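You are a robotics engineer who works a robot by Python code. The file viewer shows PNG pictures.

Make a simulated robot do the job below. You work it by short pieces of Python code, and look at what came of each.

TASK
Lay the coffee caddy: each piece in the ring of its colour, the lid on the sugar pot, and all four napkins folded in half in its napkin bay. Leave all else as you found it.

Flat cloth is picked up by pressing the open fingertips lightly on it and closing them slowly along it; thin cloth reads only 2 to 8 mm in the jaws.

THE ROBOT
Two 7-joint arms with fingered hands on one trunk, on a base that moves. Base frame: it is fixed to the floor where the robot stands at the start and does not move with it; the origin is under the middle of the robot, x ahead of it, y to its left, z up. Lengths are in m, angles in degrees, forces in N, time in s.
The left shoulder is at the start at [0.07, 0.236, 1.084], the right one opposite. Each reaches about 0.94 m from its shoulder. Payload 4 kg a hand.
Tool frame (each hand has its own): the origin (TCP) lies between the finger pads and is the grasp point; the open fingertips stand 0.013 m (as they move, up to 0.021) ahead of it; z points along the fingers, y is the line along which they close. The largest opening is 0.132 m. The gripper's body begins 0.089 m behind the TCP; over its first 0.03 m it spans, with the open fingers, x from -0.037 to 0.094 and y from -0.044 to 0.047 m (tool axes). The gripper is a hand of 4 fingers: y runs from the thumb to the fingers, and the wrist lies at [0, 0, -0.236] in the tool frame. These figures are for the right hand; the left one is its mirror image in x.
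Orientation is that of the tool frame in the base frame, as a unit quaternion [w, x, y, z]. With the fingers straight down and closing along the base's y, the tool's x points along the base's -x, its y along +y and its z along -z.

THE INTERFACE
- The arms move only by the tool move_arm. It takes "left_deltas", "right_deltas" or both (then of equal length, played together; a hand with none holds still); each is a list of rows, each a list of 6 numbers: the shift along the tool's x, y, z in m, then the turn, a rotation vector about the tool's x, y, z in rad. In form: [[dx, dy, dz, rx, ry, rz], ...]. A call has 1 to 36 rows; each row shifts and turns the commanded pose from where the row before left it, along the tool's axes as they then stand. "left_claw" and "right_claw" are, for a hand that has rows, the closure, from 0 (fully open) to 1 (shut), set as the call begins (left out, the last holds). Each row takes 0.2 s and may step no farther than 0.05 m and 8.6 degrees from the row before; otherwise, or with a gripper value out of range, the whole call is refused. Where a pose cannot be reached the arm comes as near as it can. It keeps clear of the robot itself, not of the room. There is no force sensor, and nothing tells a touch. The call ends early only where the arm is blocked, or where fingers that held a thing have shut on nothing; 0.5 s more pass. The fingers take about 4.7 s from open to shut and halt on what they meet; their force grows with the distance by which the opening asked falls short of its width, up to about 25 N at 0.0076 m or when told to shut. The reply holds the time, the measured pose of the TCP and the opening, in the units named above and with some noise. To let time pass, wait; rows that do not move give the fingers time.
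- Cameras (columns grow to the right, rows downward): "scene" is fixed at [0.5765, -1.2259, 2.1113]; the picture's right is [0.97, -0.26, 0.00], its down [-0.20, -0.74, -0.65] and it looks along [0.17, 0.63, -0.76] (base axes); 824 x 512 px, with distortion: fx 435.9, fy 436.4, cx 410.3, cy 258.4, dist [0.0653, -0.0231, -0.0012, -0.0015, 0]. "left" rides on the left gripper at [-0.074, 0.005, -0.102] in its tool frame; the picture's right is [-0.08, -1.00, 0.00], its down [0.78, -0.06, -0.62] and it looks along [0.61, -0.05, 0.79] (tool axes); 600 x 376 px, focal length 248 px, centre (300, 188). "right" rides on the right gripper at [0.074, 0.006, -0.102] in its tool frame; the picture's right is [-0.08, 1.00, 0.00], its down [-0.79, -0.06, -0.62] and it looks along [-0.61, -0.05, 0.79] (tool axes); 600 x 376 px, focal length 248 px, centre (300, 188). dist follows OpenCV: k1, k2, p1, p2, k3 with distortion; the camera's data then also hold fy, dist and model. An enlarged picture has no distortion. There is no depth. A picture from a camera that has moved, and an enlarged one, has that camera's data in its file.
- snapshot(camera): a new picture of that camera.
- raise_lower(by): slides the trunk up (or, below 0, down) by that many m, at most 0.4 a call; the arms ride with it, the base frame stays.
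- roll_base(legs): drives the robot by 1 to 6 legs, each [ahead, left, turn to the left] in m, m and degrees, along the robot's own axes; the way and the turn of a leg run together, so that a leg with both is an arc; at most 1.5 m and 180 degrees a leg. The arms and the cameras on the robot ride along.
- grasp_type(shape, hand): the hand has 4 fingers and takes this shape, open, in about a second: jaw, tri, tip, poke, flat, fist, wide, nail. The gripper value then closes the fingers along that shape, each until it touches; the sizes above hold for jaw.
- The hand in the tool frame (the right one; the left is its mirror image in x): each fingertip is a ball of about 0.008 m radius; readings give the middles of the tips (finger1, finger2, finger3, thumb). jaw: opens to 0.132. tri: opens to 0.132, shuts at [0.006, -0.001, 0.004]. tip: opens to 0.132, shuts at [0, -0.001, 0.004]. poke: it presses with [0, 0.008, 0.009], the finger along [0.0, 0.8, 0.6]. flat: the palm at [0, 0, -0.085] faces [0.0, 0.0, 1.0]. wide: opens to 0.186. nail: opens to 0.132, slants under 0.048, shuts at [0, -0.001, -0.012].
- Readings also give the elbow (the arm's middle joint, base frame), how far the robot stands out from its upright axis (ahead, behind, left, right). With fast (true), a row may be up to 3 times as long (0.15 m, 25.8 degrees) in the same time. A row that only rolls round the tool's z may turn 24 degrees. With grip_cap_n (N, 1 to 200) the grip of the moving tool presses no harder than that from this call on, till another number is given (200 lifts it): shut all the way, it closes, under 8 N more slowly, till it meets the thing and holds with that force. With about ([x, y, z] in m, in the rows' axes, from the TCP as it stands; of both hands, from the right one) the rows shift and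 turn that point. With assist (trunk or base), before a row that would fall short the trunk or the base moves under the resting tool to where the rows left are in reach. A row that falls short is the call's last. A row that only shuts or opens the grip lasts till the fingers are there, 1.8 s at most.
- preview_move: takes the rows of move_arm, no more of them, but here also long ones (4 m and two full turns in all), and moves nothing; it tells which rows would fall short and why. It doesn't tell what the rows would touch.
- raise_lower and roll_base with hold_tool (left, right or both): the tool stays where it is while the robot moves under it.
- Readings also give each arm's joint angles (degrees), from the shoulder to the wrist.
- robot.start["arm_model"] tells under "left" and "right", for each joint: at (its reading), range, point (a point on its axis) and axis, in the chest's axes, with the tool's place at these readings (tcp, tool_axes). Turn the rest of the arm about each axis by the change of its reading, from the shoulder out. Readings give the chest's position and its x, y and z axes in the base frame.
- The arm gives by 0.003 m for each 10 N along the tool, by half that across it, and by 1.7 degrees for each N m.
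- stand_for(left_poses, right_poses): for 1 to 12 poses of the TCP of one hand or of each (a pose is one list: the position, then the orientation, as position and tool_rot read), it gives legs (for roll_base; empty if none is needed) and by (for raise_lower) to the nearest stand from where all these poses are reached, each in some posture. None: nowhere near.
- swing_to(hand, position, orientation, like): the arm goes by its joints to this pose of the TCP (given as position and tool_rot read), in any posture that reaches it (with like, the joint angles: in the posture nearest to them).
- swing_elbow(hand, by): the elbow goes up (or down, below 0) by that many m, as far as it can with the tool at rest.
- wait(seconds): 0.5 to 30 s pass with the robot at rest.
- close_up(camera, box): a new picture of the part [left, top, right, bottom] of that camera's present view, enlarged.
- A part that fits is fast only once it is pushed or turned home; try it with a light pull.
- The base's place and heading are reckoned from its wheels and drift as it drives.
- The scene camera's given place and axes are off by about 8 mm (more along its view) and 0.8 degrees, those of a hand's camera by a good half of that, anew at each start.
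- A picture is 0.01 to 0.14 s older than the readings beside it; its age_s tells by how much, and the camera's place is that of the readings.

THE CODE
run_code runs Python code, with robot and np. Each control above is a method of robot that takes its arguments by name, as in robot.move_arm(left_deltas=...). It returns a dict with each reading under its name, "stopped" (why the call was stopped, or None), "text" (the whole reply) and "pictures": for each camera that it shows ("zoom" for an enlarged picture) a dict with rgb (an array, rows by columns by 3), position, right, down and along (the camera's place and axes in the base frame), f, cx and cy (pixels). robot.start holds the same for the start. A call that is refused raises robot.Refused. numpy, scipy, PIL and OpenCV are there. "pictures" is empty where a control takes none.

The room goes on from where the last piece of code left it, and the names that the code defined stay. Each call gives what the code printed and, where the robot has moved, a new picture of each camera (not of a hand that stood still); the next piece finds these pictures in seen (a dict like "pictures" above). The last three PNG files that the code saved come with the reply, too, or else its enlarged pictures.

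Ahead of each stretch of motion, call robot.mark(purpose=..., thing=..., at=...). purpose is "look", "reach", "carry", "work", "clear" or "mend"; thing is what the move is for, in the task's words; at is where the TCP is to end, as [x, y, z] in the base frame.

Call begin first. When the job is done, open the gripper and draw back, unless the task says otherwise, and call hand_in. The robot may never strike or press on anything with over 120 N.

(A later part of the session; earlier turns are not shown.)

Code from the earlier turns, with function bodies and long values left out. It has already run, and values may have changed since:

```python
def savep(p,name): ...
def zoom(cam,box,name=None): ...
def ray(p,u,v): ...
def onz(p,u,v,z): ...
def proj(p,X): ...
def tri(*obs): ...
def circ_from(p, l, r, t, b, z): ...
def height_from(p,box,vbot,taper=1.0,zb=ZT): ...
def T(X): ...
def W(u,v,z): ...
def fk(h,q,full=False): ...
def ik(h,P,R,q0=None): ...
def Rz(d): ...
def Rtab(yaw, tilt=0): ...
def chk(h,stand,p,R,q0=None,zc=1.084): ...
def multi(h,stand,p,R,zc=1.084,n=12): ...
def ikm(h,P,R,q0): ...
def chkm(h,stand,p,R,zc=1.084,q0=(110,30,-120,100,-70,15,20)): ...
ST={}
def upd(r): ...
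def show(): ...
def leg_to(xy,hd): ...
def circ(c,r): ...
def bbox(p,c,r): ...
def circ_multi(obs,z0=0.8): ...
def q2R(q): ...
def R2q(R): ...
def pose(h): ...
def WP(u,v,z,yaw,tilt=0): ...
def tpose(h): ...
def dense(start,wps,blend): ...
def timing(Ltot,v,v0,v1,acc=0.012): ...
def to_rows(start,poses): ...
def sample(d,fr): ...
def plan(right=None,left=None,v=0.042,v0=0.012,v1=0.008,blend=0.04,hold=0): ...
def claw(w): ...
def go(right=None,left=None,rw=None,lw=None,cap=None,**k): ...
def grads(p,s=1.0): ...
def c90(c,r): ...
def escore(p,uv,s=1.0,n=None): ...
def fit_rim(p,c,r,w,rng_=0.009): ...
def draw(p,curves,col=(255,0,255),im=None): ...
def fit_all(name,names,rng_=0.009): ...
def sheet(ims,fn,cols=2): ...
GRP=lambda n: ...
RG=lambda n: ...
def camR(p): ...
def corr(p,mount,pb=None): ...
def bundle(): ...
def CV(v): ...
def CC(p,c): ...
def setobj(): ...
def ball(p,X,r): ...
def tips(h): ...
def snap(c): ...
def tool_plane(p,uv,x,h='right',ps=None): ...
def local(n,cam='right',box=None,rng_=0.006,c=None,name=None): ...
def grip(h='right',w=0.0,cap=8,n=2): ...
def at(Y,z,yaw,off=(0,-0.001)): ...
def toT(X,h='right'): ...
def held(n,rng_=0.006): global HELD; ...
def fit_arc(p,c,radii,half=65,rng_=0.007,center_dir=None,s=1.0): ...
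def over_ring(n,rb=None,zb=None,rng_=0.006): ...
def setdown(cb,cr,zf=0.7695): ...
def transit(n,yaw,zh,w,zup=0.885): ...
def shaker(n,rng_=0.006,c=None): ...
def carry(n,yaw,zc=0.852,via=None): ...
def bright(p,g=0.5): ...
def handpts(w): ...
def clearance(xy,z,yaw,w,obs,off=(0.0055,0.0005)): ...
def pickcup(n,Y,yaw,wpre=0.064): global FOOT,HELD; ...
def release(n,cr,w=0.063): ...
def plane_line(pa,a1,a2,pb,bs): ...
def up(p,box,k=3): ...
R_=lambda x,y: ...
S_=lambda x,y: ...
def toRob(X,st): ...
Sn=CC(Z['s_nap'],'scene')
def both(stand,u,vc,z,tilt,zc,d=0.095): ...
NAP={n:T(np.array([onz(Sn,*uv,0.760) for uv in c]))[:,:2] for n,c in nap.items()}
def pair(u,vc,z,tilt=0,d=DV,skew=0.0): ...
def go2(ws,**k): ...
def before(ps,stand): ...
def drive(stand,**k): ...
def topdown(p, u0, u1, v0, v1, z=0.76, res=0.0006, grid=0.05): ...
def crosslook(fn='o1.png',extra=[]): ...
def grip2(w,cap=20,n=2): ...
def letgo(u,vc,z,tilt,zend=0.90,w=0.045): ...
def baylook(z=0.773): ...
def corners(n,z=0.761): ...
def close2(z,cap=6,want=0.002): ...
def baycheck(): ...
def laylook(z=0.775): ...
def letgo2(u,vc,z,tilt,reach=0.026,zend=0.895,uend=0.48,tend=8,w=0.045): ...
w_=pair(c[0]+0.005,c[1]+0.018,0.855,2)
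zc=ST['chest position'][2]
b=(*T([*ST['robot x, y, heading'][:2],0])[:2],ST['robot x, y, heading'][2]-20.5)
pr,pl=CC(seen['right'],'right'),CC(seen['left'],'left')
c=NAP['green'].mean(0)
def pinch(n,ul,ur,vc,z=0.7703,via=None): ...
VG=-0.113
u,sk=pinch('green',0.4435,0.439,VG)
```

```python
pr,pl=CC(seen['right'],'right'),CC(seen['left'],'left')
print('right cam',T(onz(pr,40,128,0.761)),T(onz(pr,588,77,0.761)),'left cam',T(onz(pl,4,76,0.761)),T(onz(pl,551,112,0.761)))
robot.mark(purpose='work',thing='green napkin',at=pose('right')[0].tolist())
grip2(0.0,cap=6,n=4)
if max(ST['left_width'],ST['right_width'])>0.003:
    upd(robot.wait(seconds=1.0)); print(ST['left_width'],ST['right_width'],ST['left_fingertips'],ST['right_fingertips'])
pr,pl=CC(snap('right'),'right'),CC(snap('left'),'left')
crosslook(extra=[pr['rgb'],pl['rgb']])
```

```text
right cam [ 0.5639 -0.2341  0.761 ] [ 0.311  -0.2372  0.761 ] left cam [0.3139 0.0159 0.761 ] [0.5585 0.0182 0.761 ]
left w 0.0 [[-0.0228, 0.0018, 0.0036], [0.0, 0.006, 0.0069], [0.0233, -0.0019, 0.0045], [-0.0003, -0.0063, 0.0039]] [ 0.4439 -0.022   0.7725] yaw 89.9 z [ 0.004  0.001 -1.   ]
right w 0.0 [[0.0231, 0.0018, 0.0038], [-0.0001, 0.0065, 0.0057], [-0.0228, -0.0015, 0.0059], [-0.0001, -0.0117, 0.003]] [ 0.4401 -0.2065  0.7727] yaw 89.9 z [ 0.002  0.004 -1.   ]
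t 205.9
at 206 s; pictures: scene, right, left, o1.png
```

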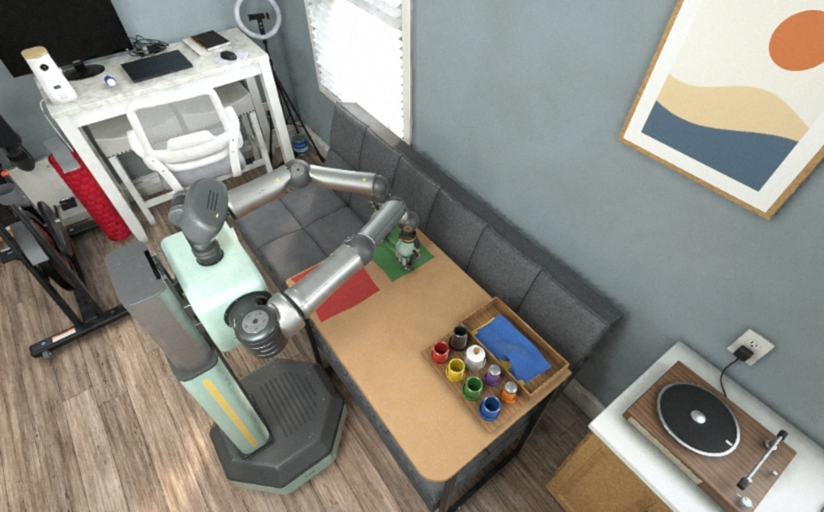

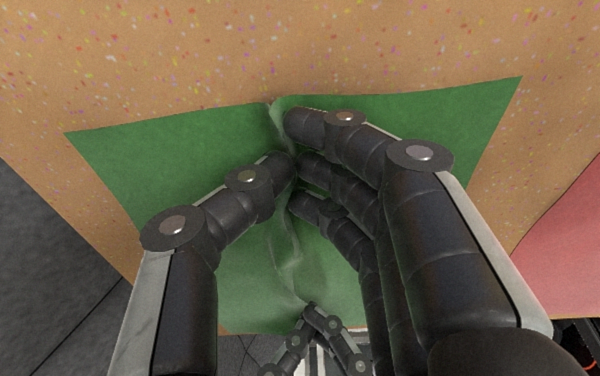

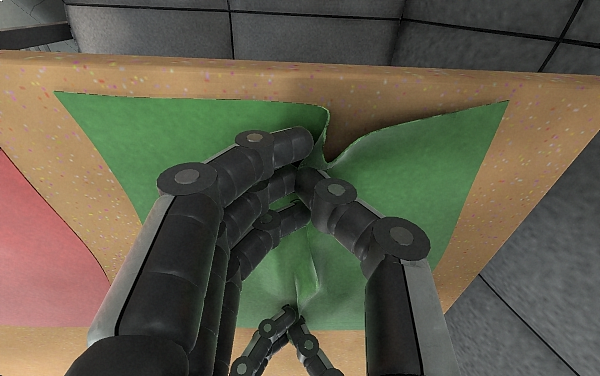

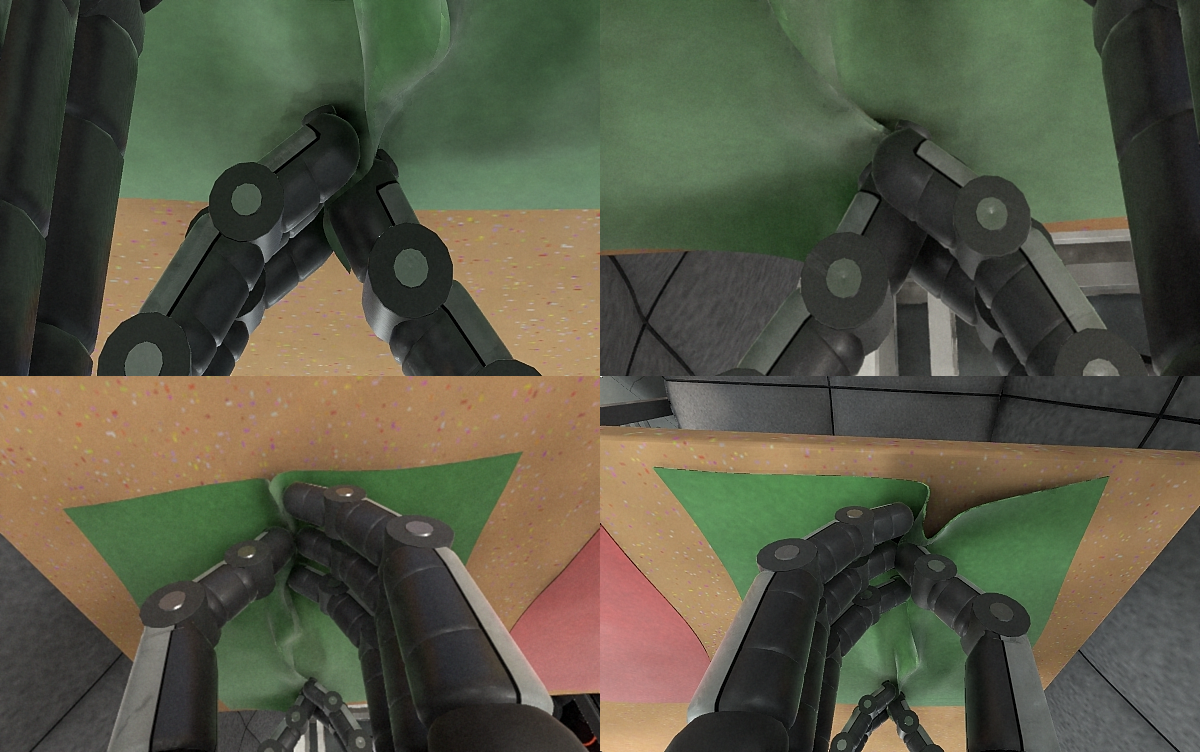

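```python
print('right cam',T(onz(pr,64,133,0.761)),T(onz(pr,522,76,0.761)),'left cam',T(onz(pl,53,91,0.761)),T(onz(pl,509,100,0.761)))
robot.mark(purpose='carry',thing='green napkin',at=pair(0.53,-0.726,0.80)['right'][0].tolist())
go2([pair(u,VG,0.815,1,skew=sk)],v=0.012,v0=0.004,v1=0.01)
print(ST['left_fingertips'],ST['right_fingertips'])
crosslook()
```

```text
right cam [ 0.5556 -0.2297  0.761 ] [ 0.3406 -0.2395  0.761 ] left cam [0.3315 0.0103 0.761 ] [0.5376 0.0215 0.761 ]
right n 5 [ 0.4382 -0.2066  0.8129] yaw 90.3 z [ 0.016 -0.001 -1.   ] err mm [-0.8 -0.6 -2.1] w 0.0 q [100.0, -8.0, -126.0, 41.0, -71.0, 34.0, -38.0]
left n 5 [ 0.4441 -0.0197  0.8141] yaw 89.9 z [ 0.016  0.001 -1.   ] err mm [ 0.6  0.3 -0.9] w 0.0 q [103.0, 9.0, -126.0, 53.0, -69.0, 29.0, -45.0]
[[-0.0232, 0.0025, 0.0041], [0.0003, 0.0069, 0.0069], [0.023, 0.0034, 0.005], [-0.0003, -0.0063, 0.0039]] [[0.0231, 0.0018, 0.0038], [0.0001, 0.0056, 0.0075], [-0.023, -0.0036, 0.0049], [0.0001, -0.0105, 0.0042]]
at 208 s; pictures: scene, right, left, o1.png
```

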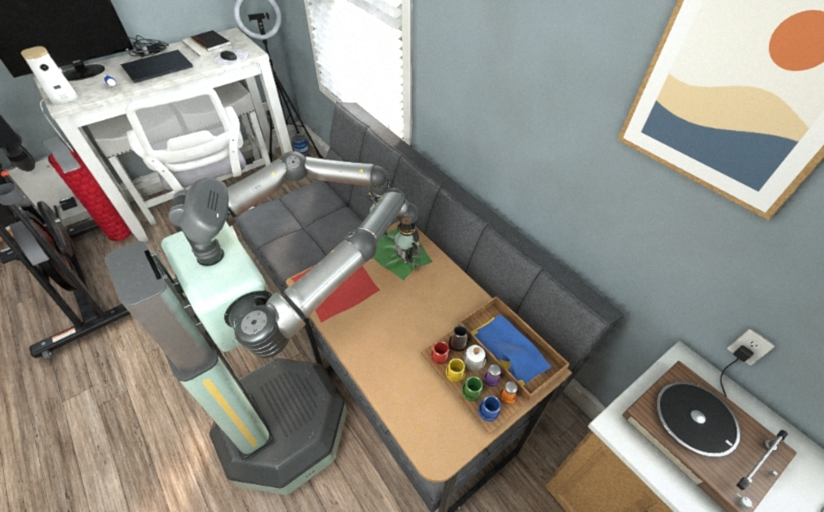

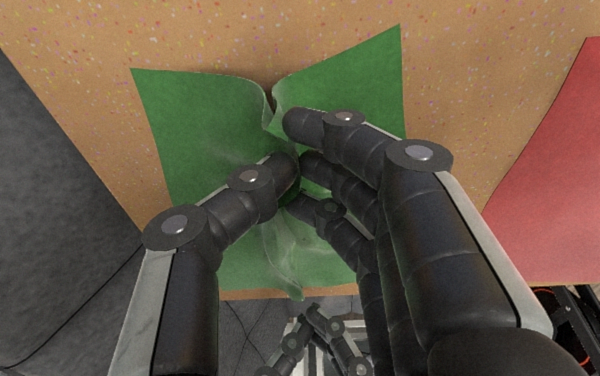

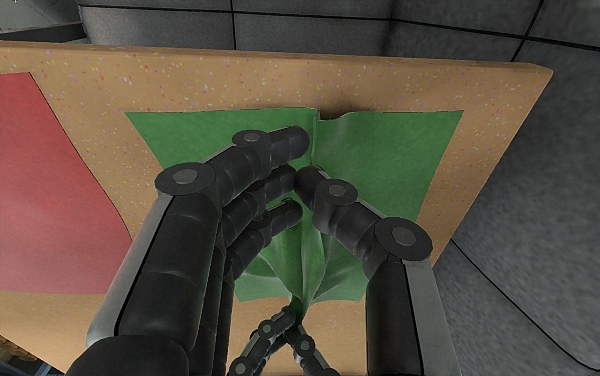

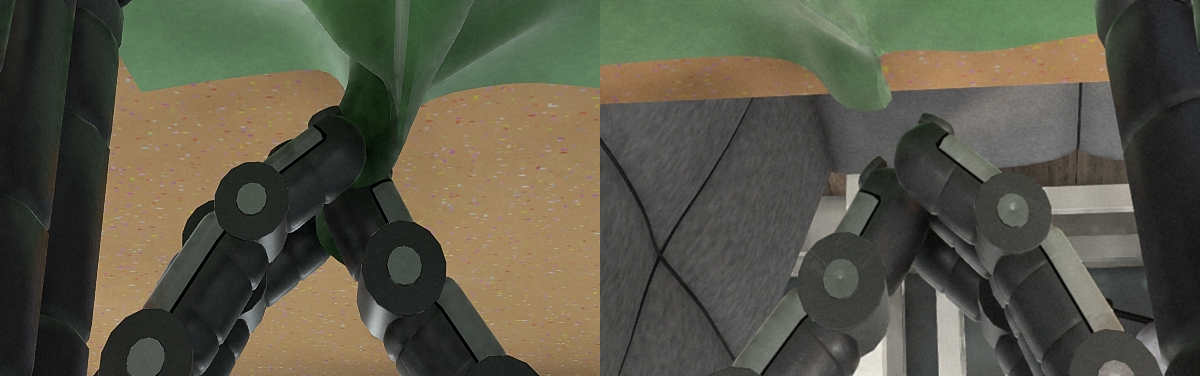

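```python
pr,pl=CC(seen['right'],'right'),CC(seen['left'],'left')
print('left corners',T(onz(pl,124,113,0.761)),T(onz(pl,464,110,0.761)))
a=CC(zoom('left',[270,85,380,190]),'left'); b=CC(zoom('right',[240,205,350,320]),'right')
sheet([bright(a,0.7)['rgb'],bright(b,0.7)['rgb'],topdown(pl,0.30,0.58,-0.15,0.04,z=0.765,res=0.0005)],'o1.png')
print(T(tri((pl,320,119),(pr,301,300))[0]),tri((pl,320,119),(pr,301,300))[1])
```

```text
left corners [ 0.3321 -0.0128  0.761 ] [0.5493 0.0044 0.761 ]
[ 0.4538 -0.0019  0.7758] [0.0019, 0.0019]
at 208 s; pictures: o1.png
```

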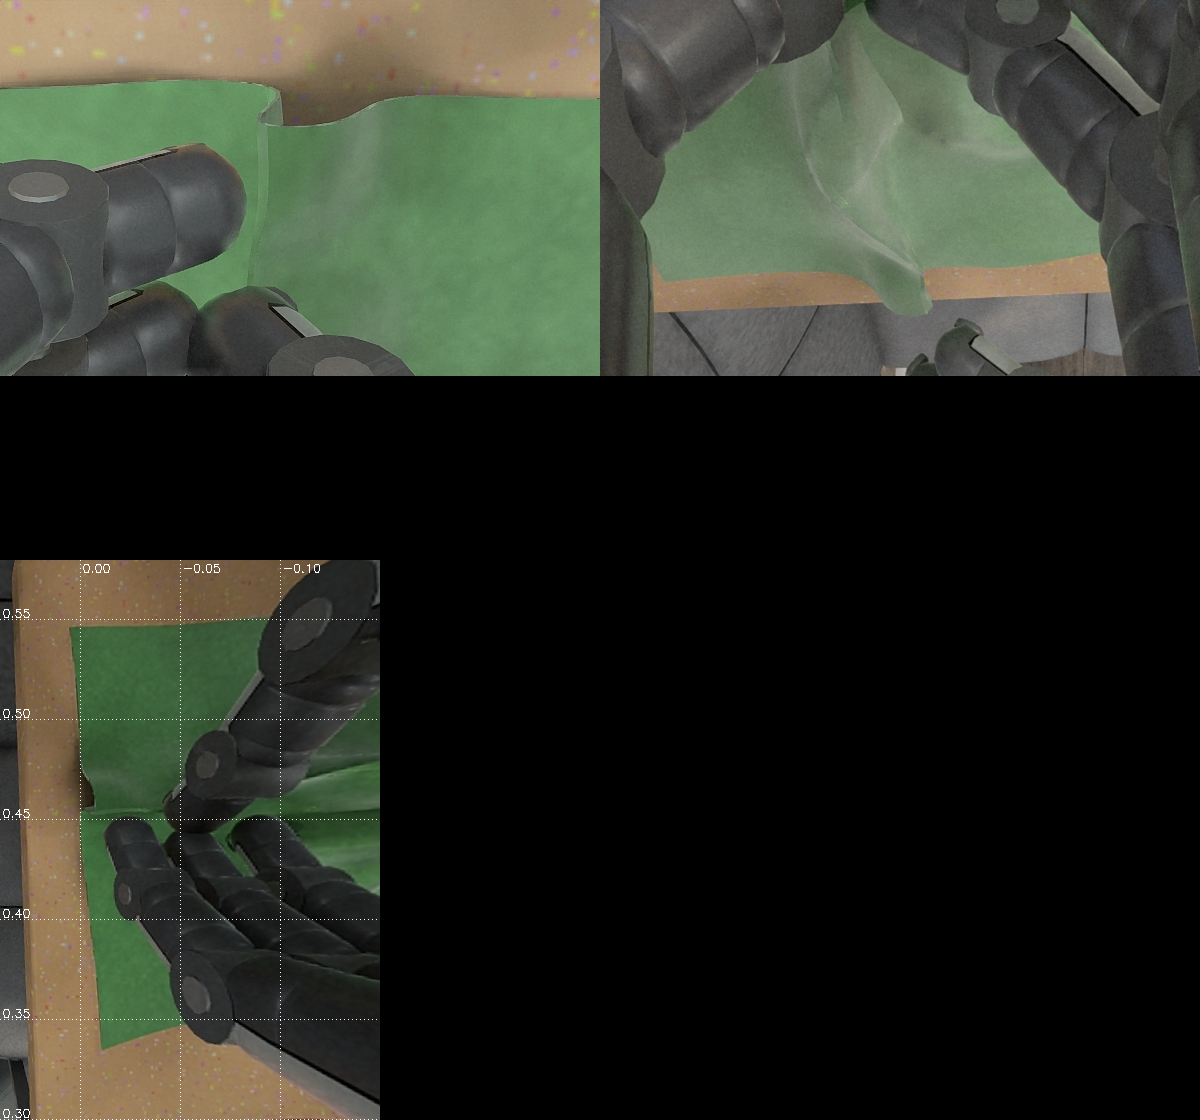

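```python
robot.mark(purpose='mend',thing='green napkin',at=WP(0.445,-0.032,0.771,90)[0].tolist())
go(left=[WP(0.445,-0.032,0.800,90),WP(0.445,-0.032,0.7690,90)],lw=0.046,cap=6,v=0.0058,v0=0.003,v1=0.003,blend=0.008)
print(ST['left_fingertips'],ST['right_fingertips'])
pl=CC(snap('left'),'left')
crosslook(extra=[pl['rgb']])
```

```text
left n 10 [ 0.4445 -0.0323  0.7712] yaw 90.4 z [ 0.002 -0.003 -1.   ] err mm [-0.5 -0.3  2.2] w 0.0456 q [98.0, 6.0, -127.0, 48.0, -67.0, 29.0, -45.0]
[[-0.0226, 0.0305, 0.005], [0.0006, 0.0307, 0.0047], [0.0226, 0.0302, 0.006], [-0.0008, -0.0335, 0.0035]] [[0.0231, 0.0018, 0.0038], [-0.0005, 0.0072, 0.0077], [-0.023, -0.0036, 0.0049], [0.0, -0.0099, 0.0044]]
at 211 s; pictures: scene, left, o1.png
```

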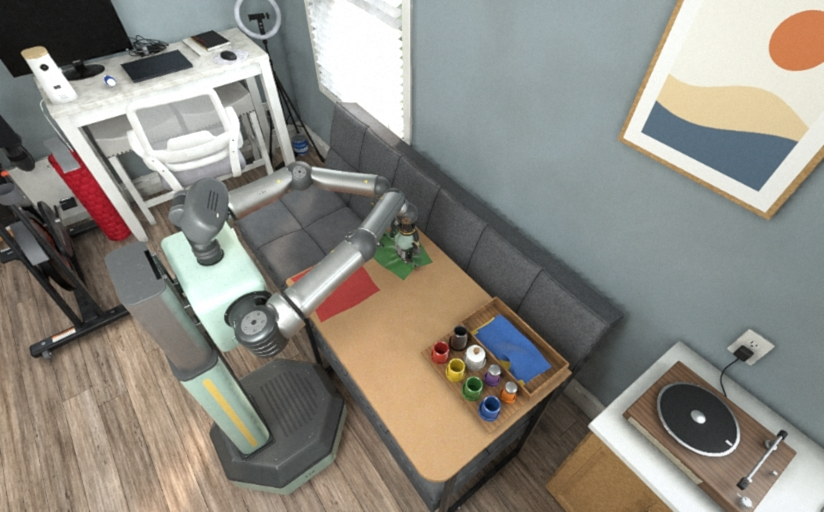

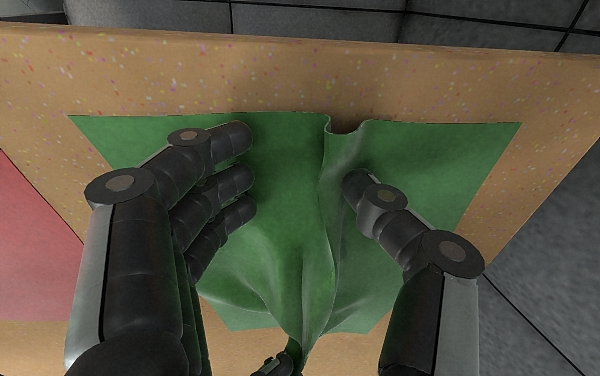

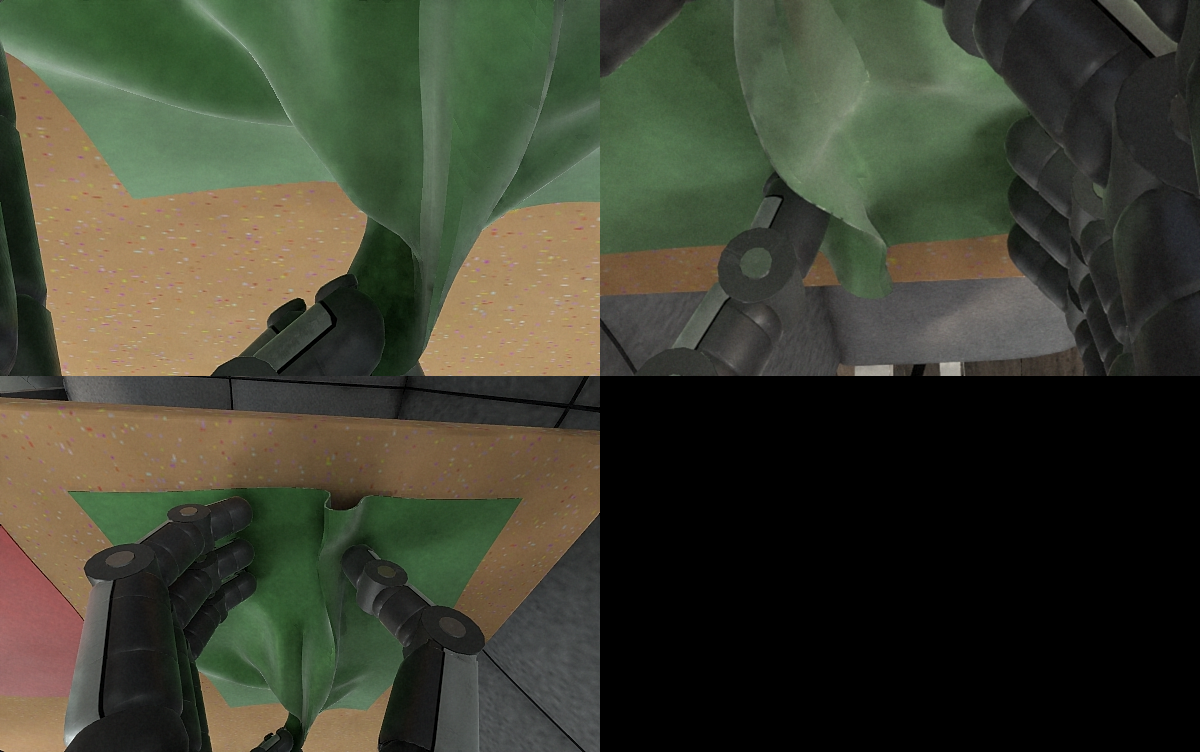

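```python
grip('left',w=0.0,cap=6,n=5)
if ST['left_width']>0.004:
    upd(robot.wait(seconds=1.0)); print(ST['left_width'],ST['left_fingertips'])
pl=CC(snap('left'),'left')
crosslook(extra=[pl['rgb'],bright(zoom('left',[250,100,380,220]),0.7)['rgb']])
```

```text
left w 0.0 [[-0.0225, 0.0024, 0.0032], [0.0005, 0.0069, 0.0055], [0.0231, -0.0009, 0.0048], [0.0004, -0.0106, 0.0039]] [ 0.445  -0.0322  0.7721] yaw 90.4 z [ 0.003 -0.    -1.   ] t 214.3
at 218 s; pictures: scene, left, o1.png
```

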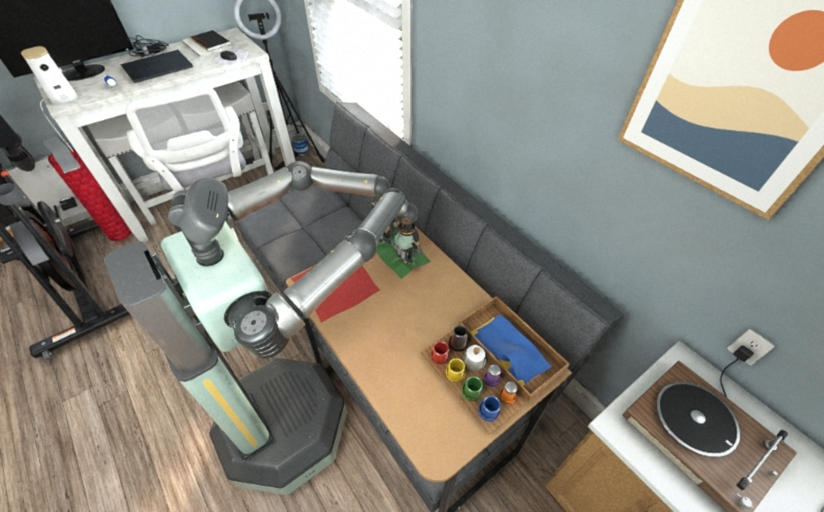

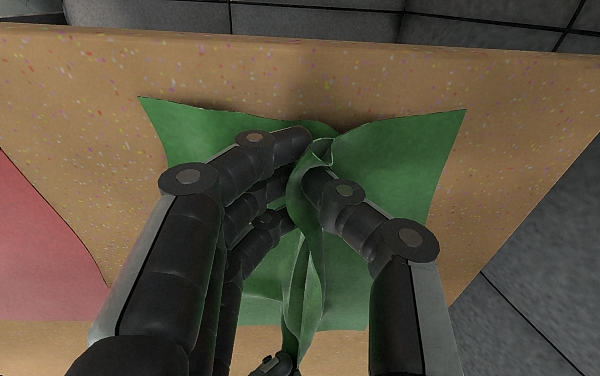

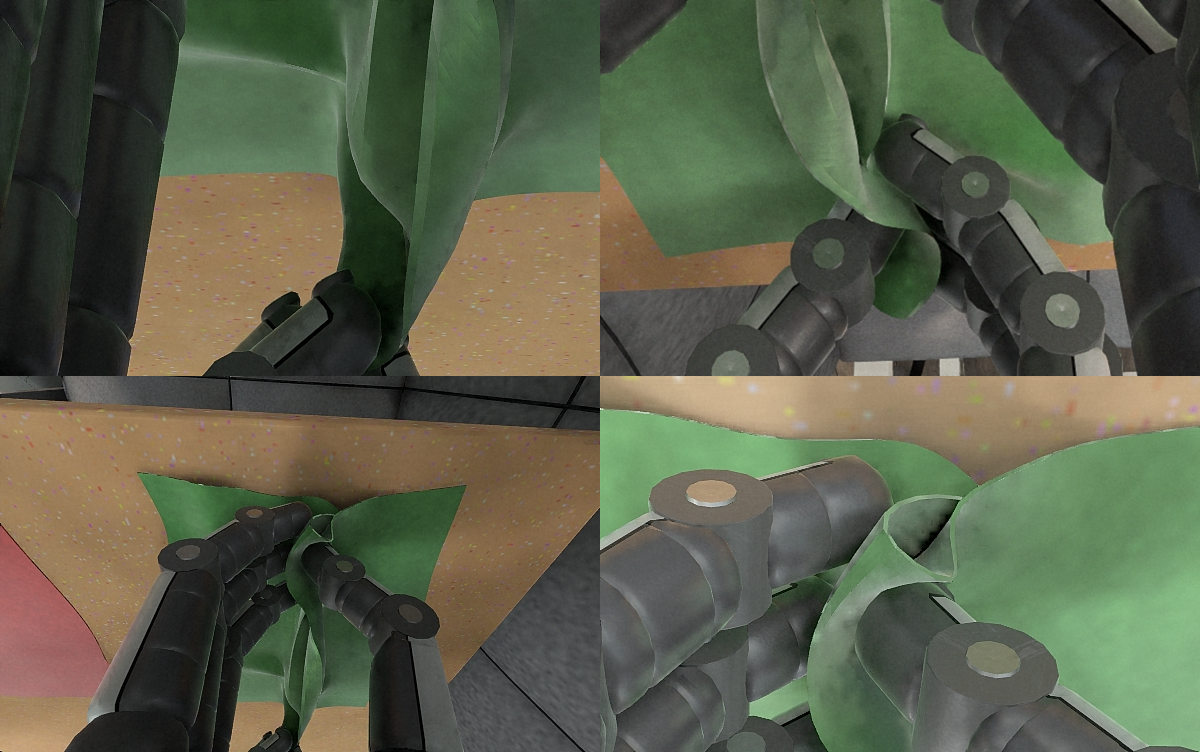

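```python
print('left corners',T(onz(pl,137,96,0.761)),T(onz(pl,467,109,0.761)))
robot.mark(purpose='carry',thing='green napkin',at=pair(0.53,-0.726,0.80)['right'][0].tolist())
DG=0.0915
go2([pair(0.442,-0.118,0.87,3,d=DG),pair(0.462,-0.19,0.945,9,d=DG)],v=0.024,v0=0.005,v1=0.008,blend=0.03)
print(ST['left_fingertips'],ST['right_fingertips'])
zs=zoom('scene',[380,200,470,290],'s_g1')
```

```text
left corners [ 0.3691 -0.0001  0.761 ] [0.5207 0.0064 0.761 ]
right n 11 [ 0.4615 -0.2812  0.9451] yaw 89.7 z [ 0.153 -0.001 -0.988] err mm [-0.5  0.3  0.1] w 0.0 q [115.0, 6.0, -119.0, 56.0, -76.0, 28.0, -39.0]
left n 11 [ 0.4619 -0.0989  0.9414] yaw 89.7 z [ 0.149 -0.002 -0.989] err mm [-0.1 -0.4 -3.6] w 0.0 q [114.0, 2.0, -120.0, 51.0, -75.0, 30.0, -42.0]
[[-0.0225, 0.0024, 0.0032], [-0.0002, 0.0086, 0.007], [0.0231, -0.0009, 0.0048], [0.0, -0.0101, 0.0035]] [[0.0231, 0.0018, 0.0038], [-0.0005, 0.0072, 0.0077], [-0.0228, -0.0024, 0.0046], [0.0, -0.0099, 0.0044]]
at 222 s; pictures: scene, right, left, s_g1.png
```

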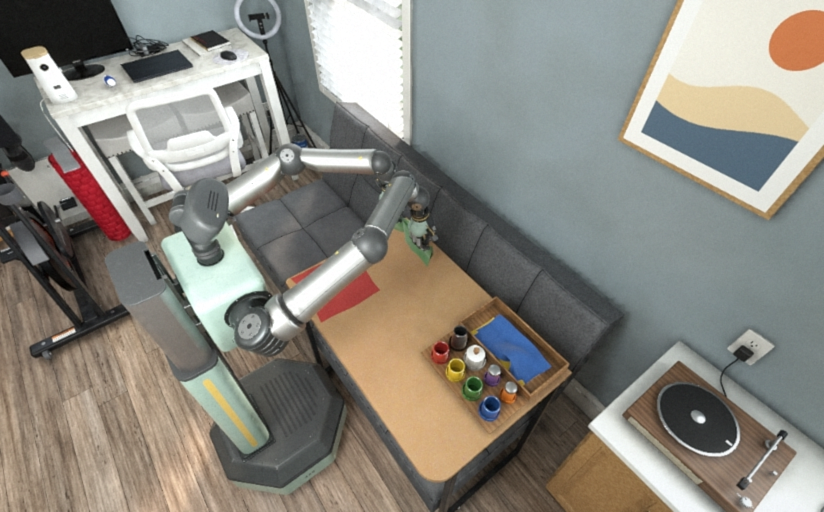

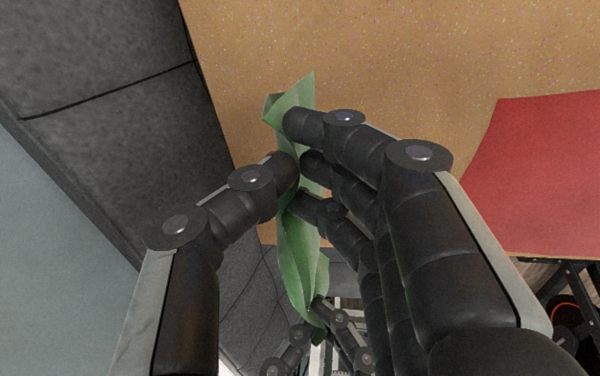

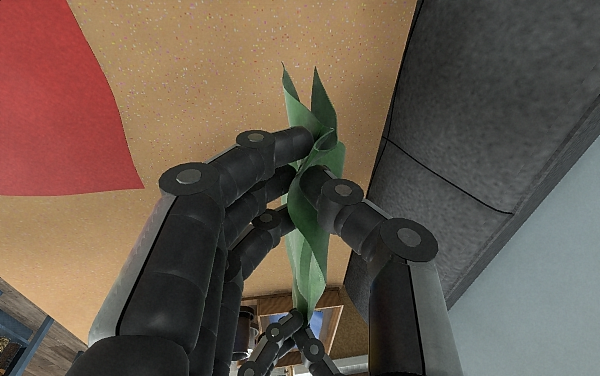

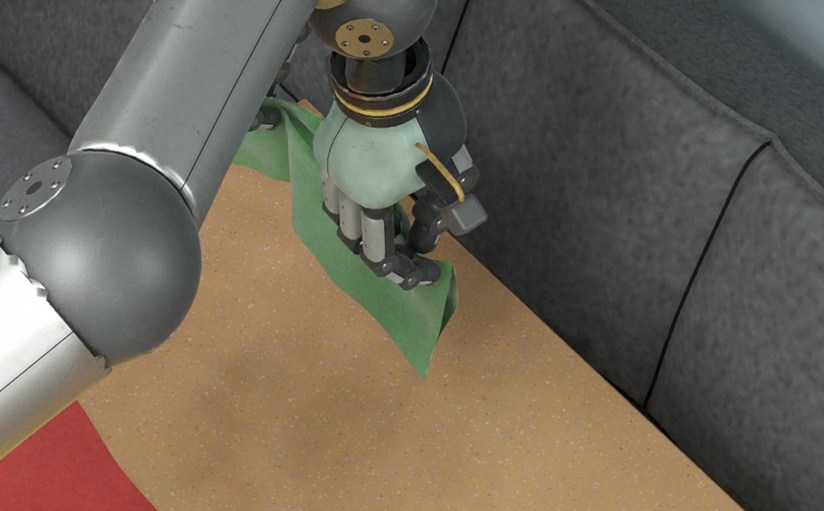

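```python
drive((-0.237,-0.700,0))
print(tpose('left'),tpose('right'))
pr,pl=baycheck()
a=zoom('right',[245,50,345,150]); b=zoom('left',[255,45,365,165]); c_=zoom('scene',[465,285,510,330],'sa'); d_=zoom('scene',[510,335,555,380],'sb')
sheet([a['rgb'],b['rgb'],c_['rgb'],d_['rgb']],'o2.png')
```

```text
base [-0.2318 -0.7065] hd 0.5 t 225.6 w 0.0 0.0
(array([ 0.4699, -0.62  ,  0.9413]), 'yaw 88.9', 'z', array([ 0.15 , -0.004, -0.989])) (array([ 0.4678, -0.8024,  0.9449]), 'yaw 89.1', 'z', array([ 0.156,  0.001, -0.988]))
at 226 s; pictures: scene, right, left, sa.png, sb.png, o2.png
```

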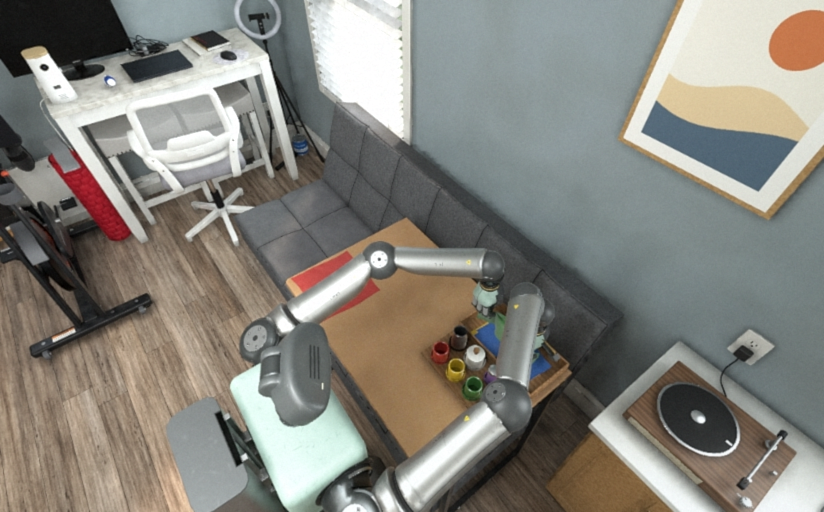

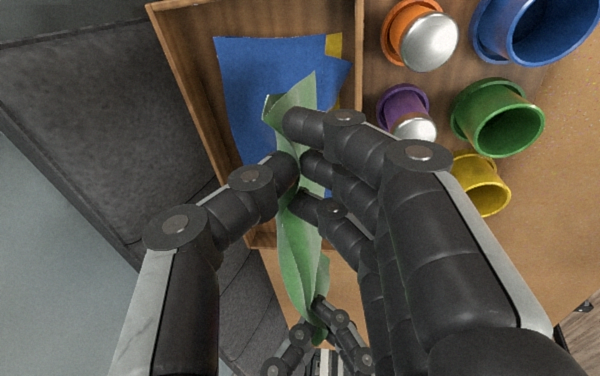

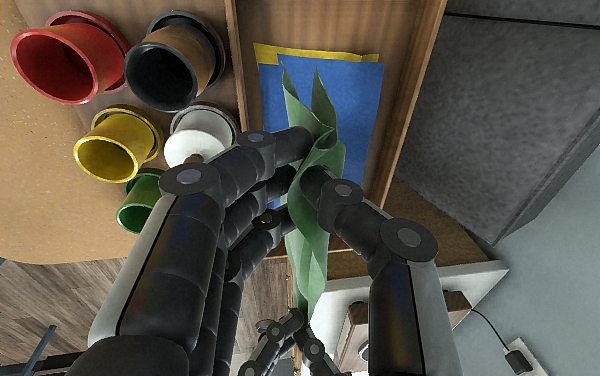

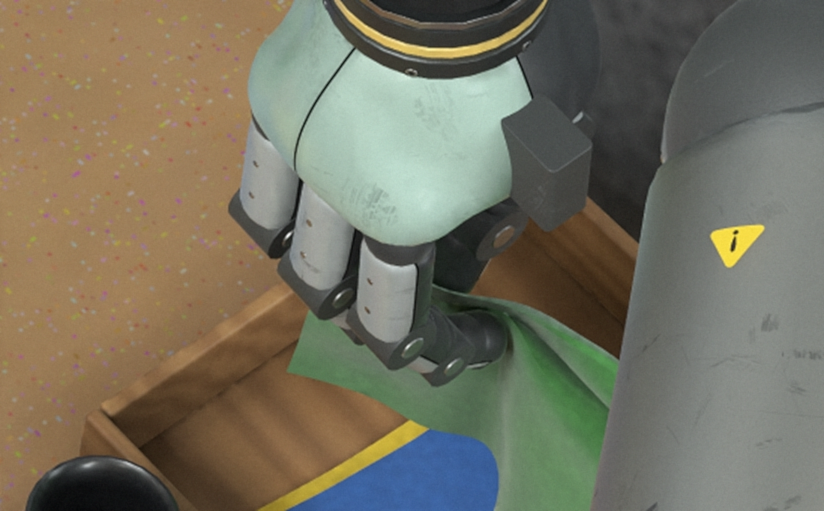

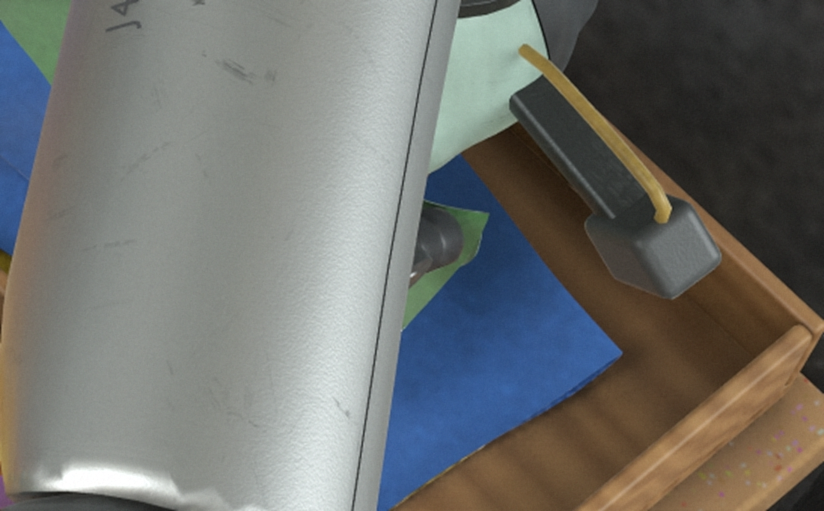

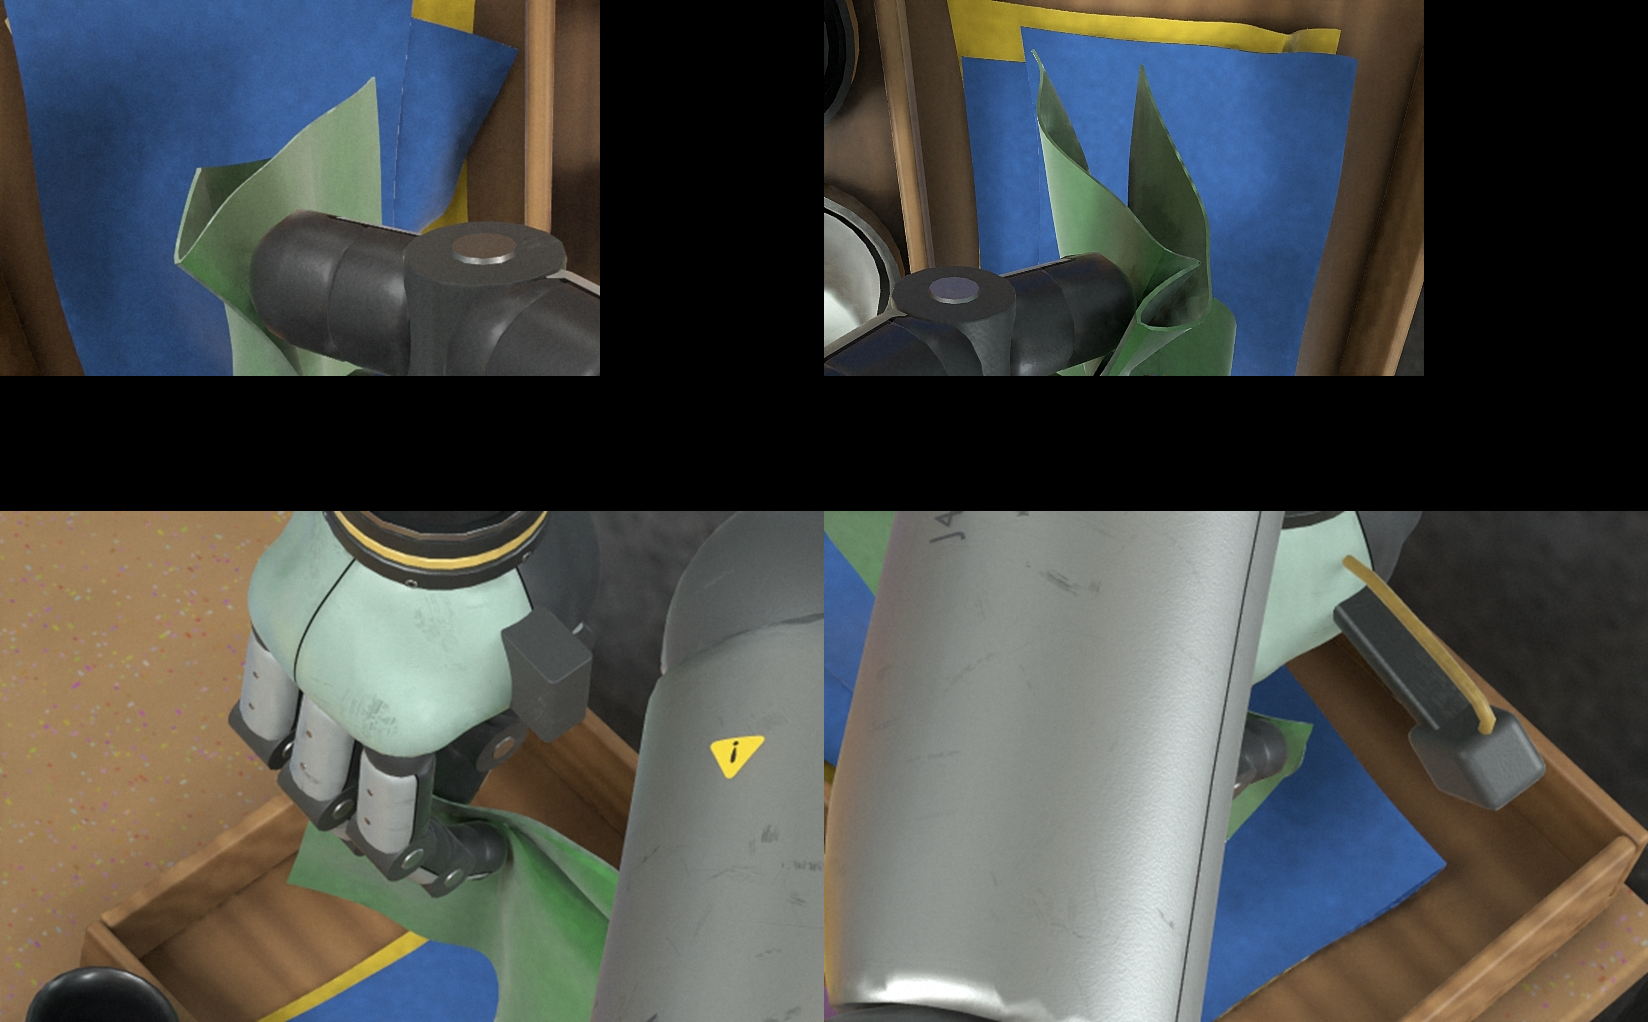

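```python
print('yellow near-left',T(onz(pl,253,43,0.773)),'blue far-left',T(onz(pl,383,63,0.779)),'yellow near-right',T(onz(pr,342,33,0.773)),'blue far-right',T(onz(pr,213,36,0.785)))
print('near wall in',T(onz(pl,234,2,0.801)),T(onz(pr,355,2,0.801)),'far',T(onz(pl,441,2,0.801)),T(onz(pr,155,12,0.801)))
def pair2(u,vc,z,tilt,d,dzl=0.0,dul=0.0):
    return dict(left=WP(u+dul,vc+d,z+dzl,90,tilt),right=WP(u,vc-d,z,90,tilt))
VC=-0.722; DG=0.0935
go2([pair2(0.437,VC,0.938,7,DG,-0.022)],v=0.012,v0=0.006,v1=0.005)
a=zoom('right',[245,40,355,150]); b=zoom('left',[245,35,365,165]); c_=zoom('scene',[455,285,515,345],'sa'); d_=zoom('left',[250,190,360,350]); e_=zoom('right',[250,190,360,350])
sheet([a['rgb'],b['rgb'],d_['rgb'],e_['rgb']],'o2.png')
```

```text
yellow near-left [ 0.4486 -0.5854  0.773 ] blue far-left [ 0.5793 -0.5976  0.779 ] yellow near-right [ 0.4511 -0.8381  0.773 ] blue far-right [ 0.5727 -0.8463  0.785 ]
near wall in [ 0.4362 -0.5546  0.801 ] [ 0.4409 -0.8617  0.801 ] far [ 0.6074 -0.5453  0.801 ] [ 0.6127 -0.8696  0.801 ]
right n 5 [ 0.4373 -0.816   0.9385] yaw 89.7 z [ 0.126 -0.003 -0.992] err mm [ 0.3 -0.5  0.5] w 0.0 q [117.0, 12.0, -120.0, 68.0, -74.0, 27.0, -34.0]
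left n 5 [ 0.4365 -0.6308  0.9164] yaw 90.2 z [ 0.122  0.003 -0.992] err mm [-0.5 -2.3  0.4] w 0.0 q [114.0, 6.0, -119.0, 64.0, -73.0, 26.0, -32.0]
at 228 s; pictures: scene, right, left, sa.png, o2.png
```

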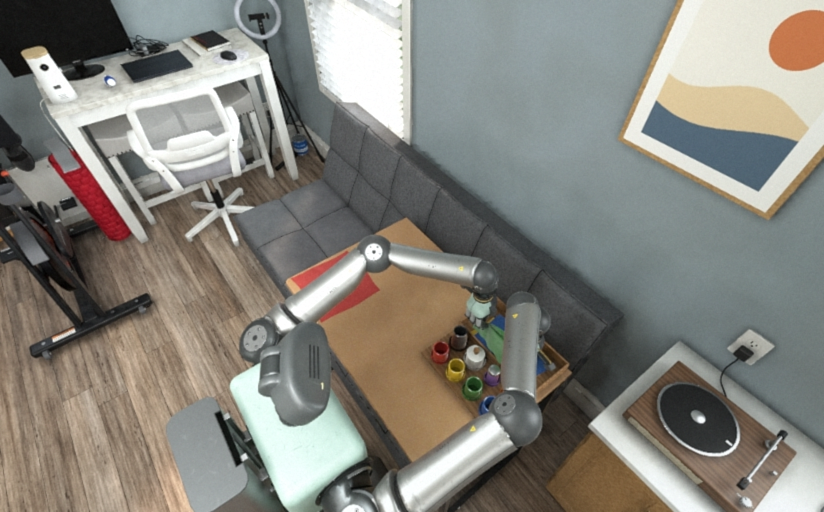

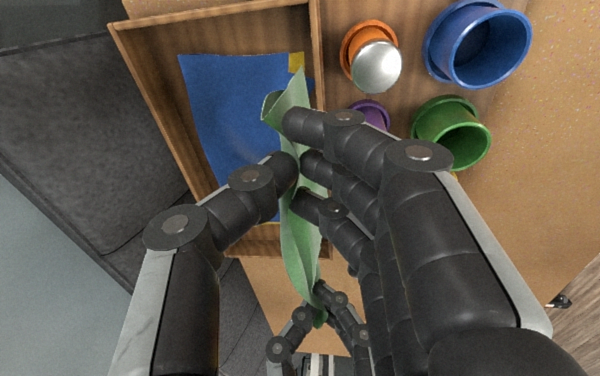

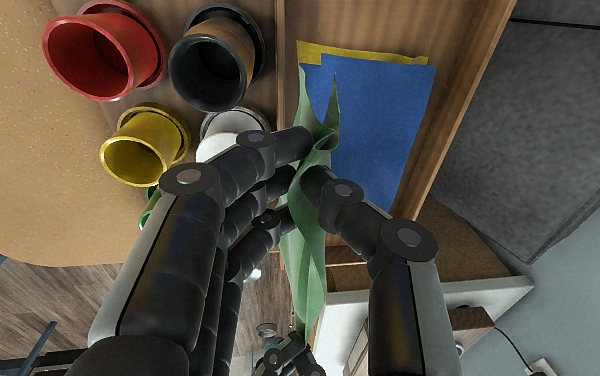

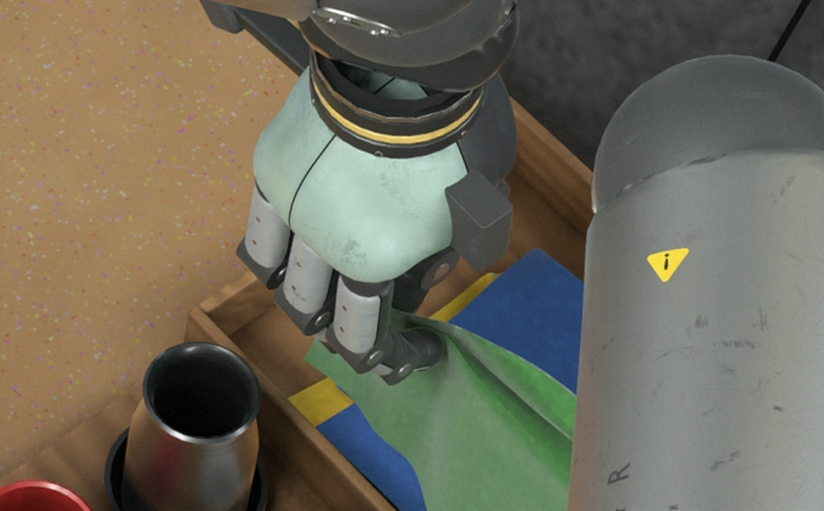

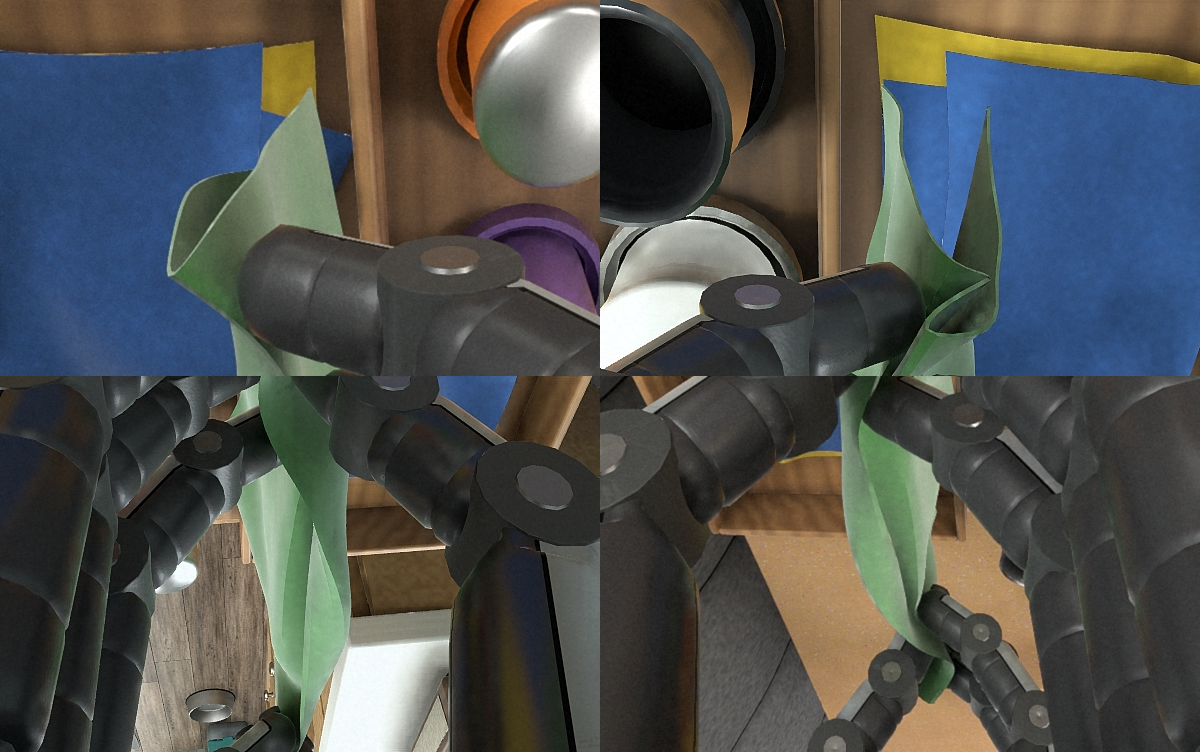

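```python
VC=-0.717; DG=0.094
robot.mark(purpose='carry',thing='green napkin',at=pair(0.541,VC,0.808)['right'][0].tolist())
go2([pair2(0.441,VC,0.917,7,DG,-0.022),pair2(0.449,VC,0.898,7,DG,-0.022),pair2(0.470,VC,0.881,9,DG,-0.020,-0.002),pair2(0.511,VC,0.839,14,DG,-0.009,-0.013),pair2(0.542,VC,0.808,20,DG,-0.001,-0.020)],v=0.013,v0=0.007,v1=0.005,blend=0.01)
laylook(0.779)
```

```text
right n 15 [ 0.5409 -0.8093  0.8075] yaw 90.5 z [ 0.338  0.006 -0.941] err mm [-1.1  1.7 -0.5] w 0.0 q [100.0, 5.0, -125.0, 51.0, -55.0, 14.0, -37.0]
left n 15 [ 0.5223 -0.6236  0.8067] yaw 89.7 z [ 0.341 -0.004 -0.94 ] err mm [ 0.3 -0.6 -0.3] w 0.0 q [101.0, 4.0, -124.0, 55.0, -56.0, 11.0, -34.0]
at 232 s; pictures: scene, right, left, o1.png
```

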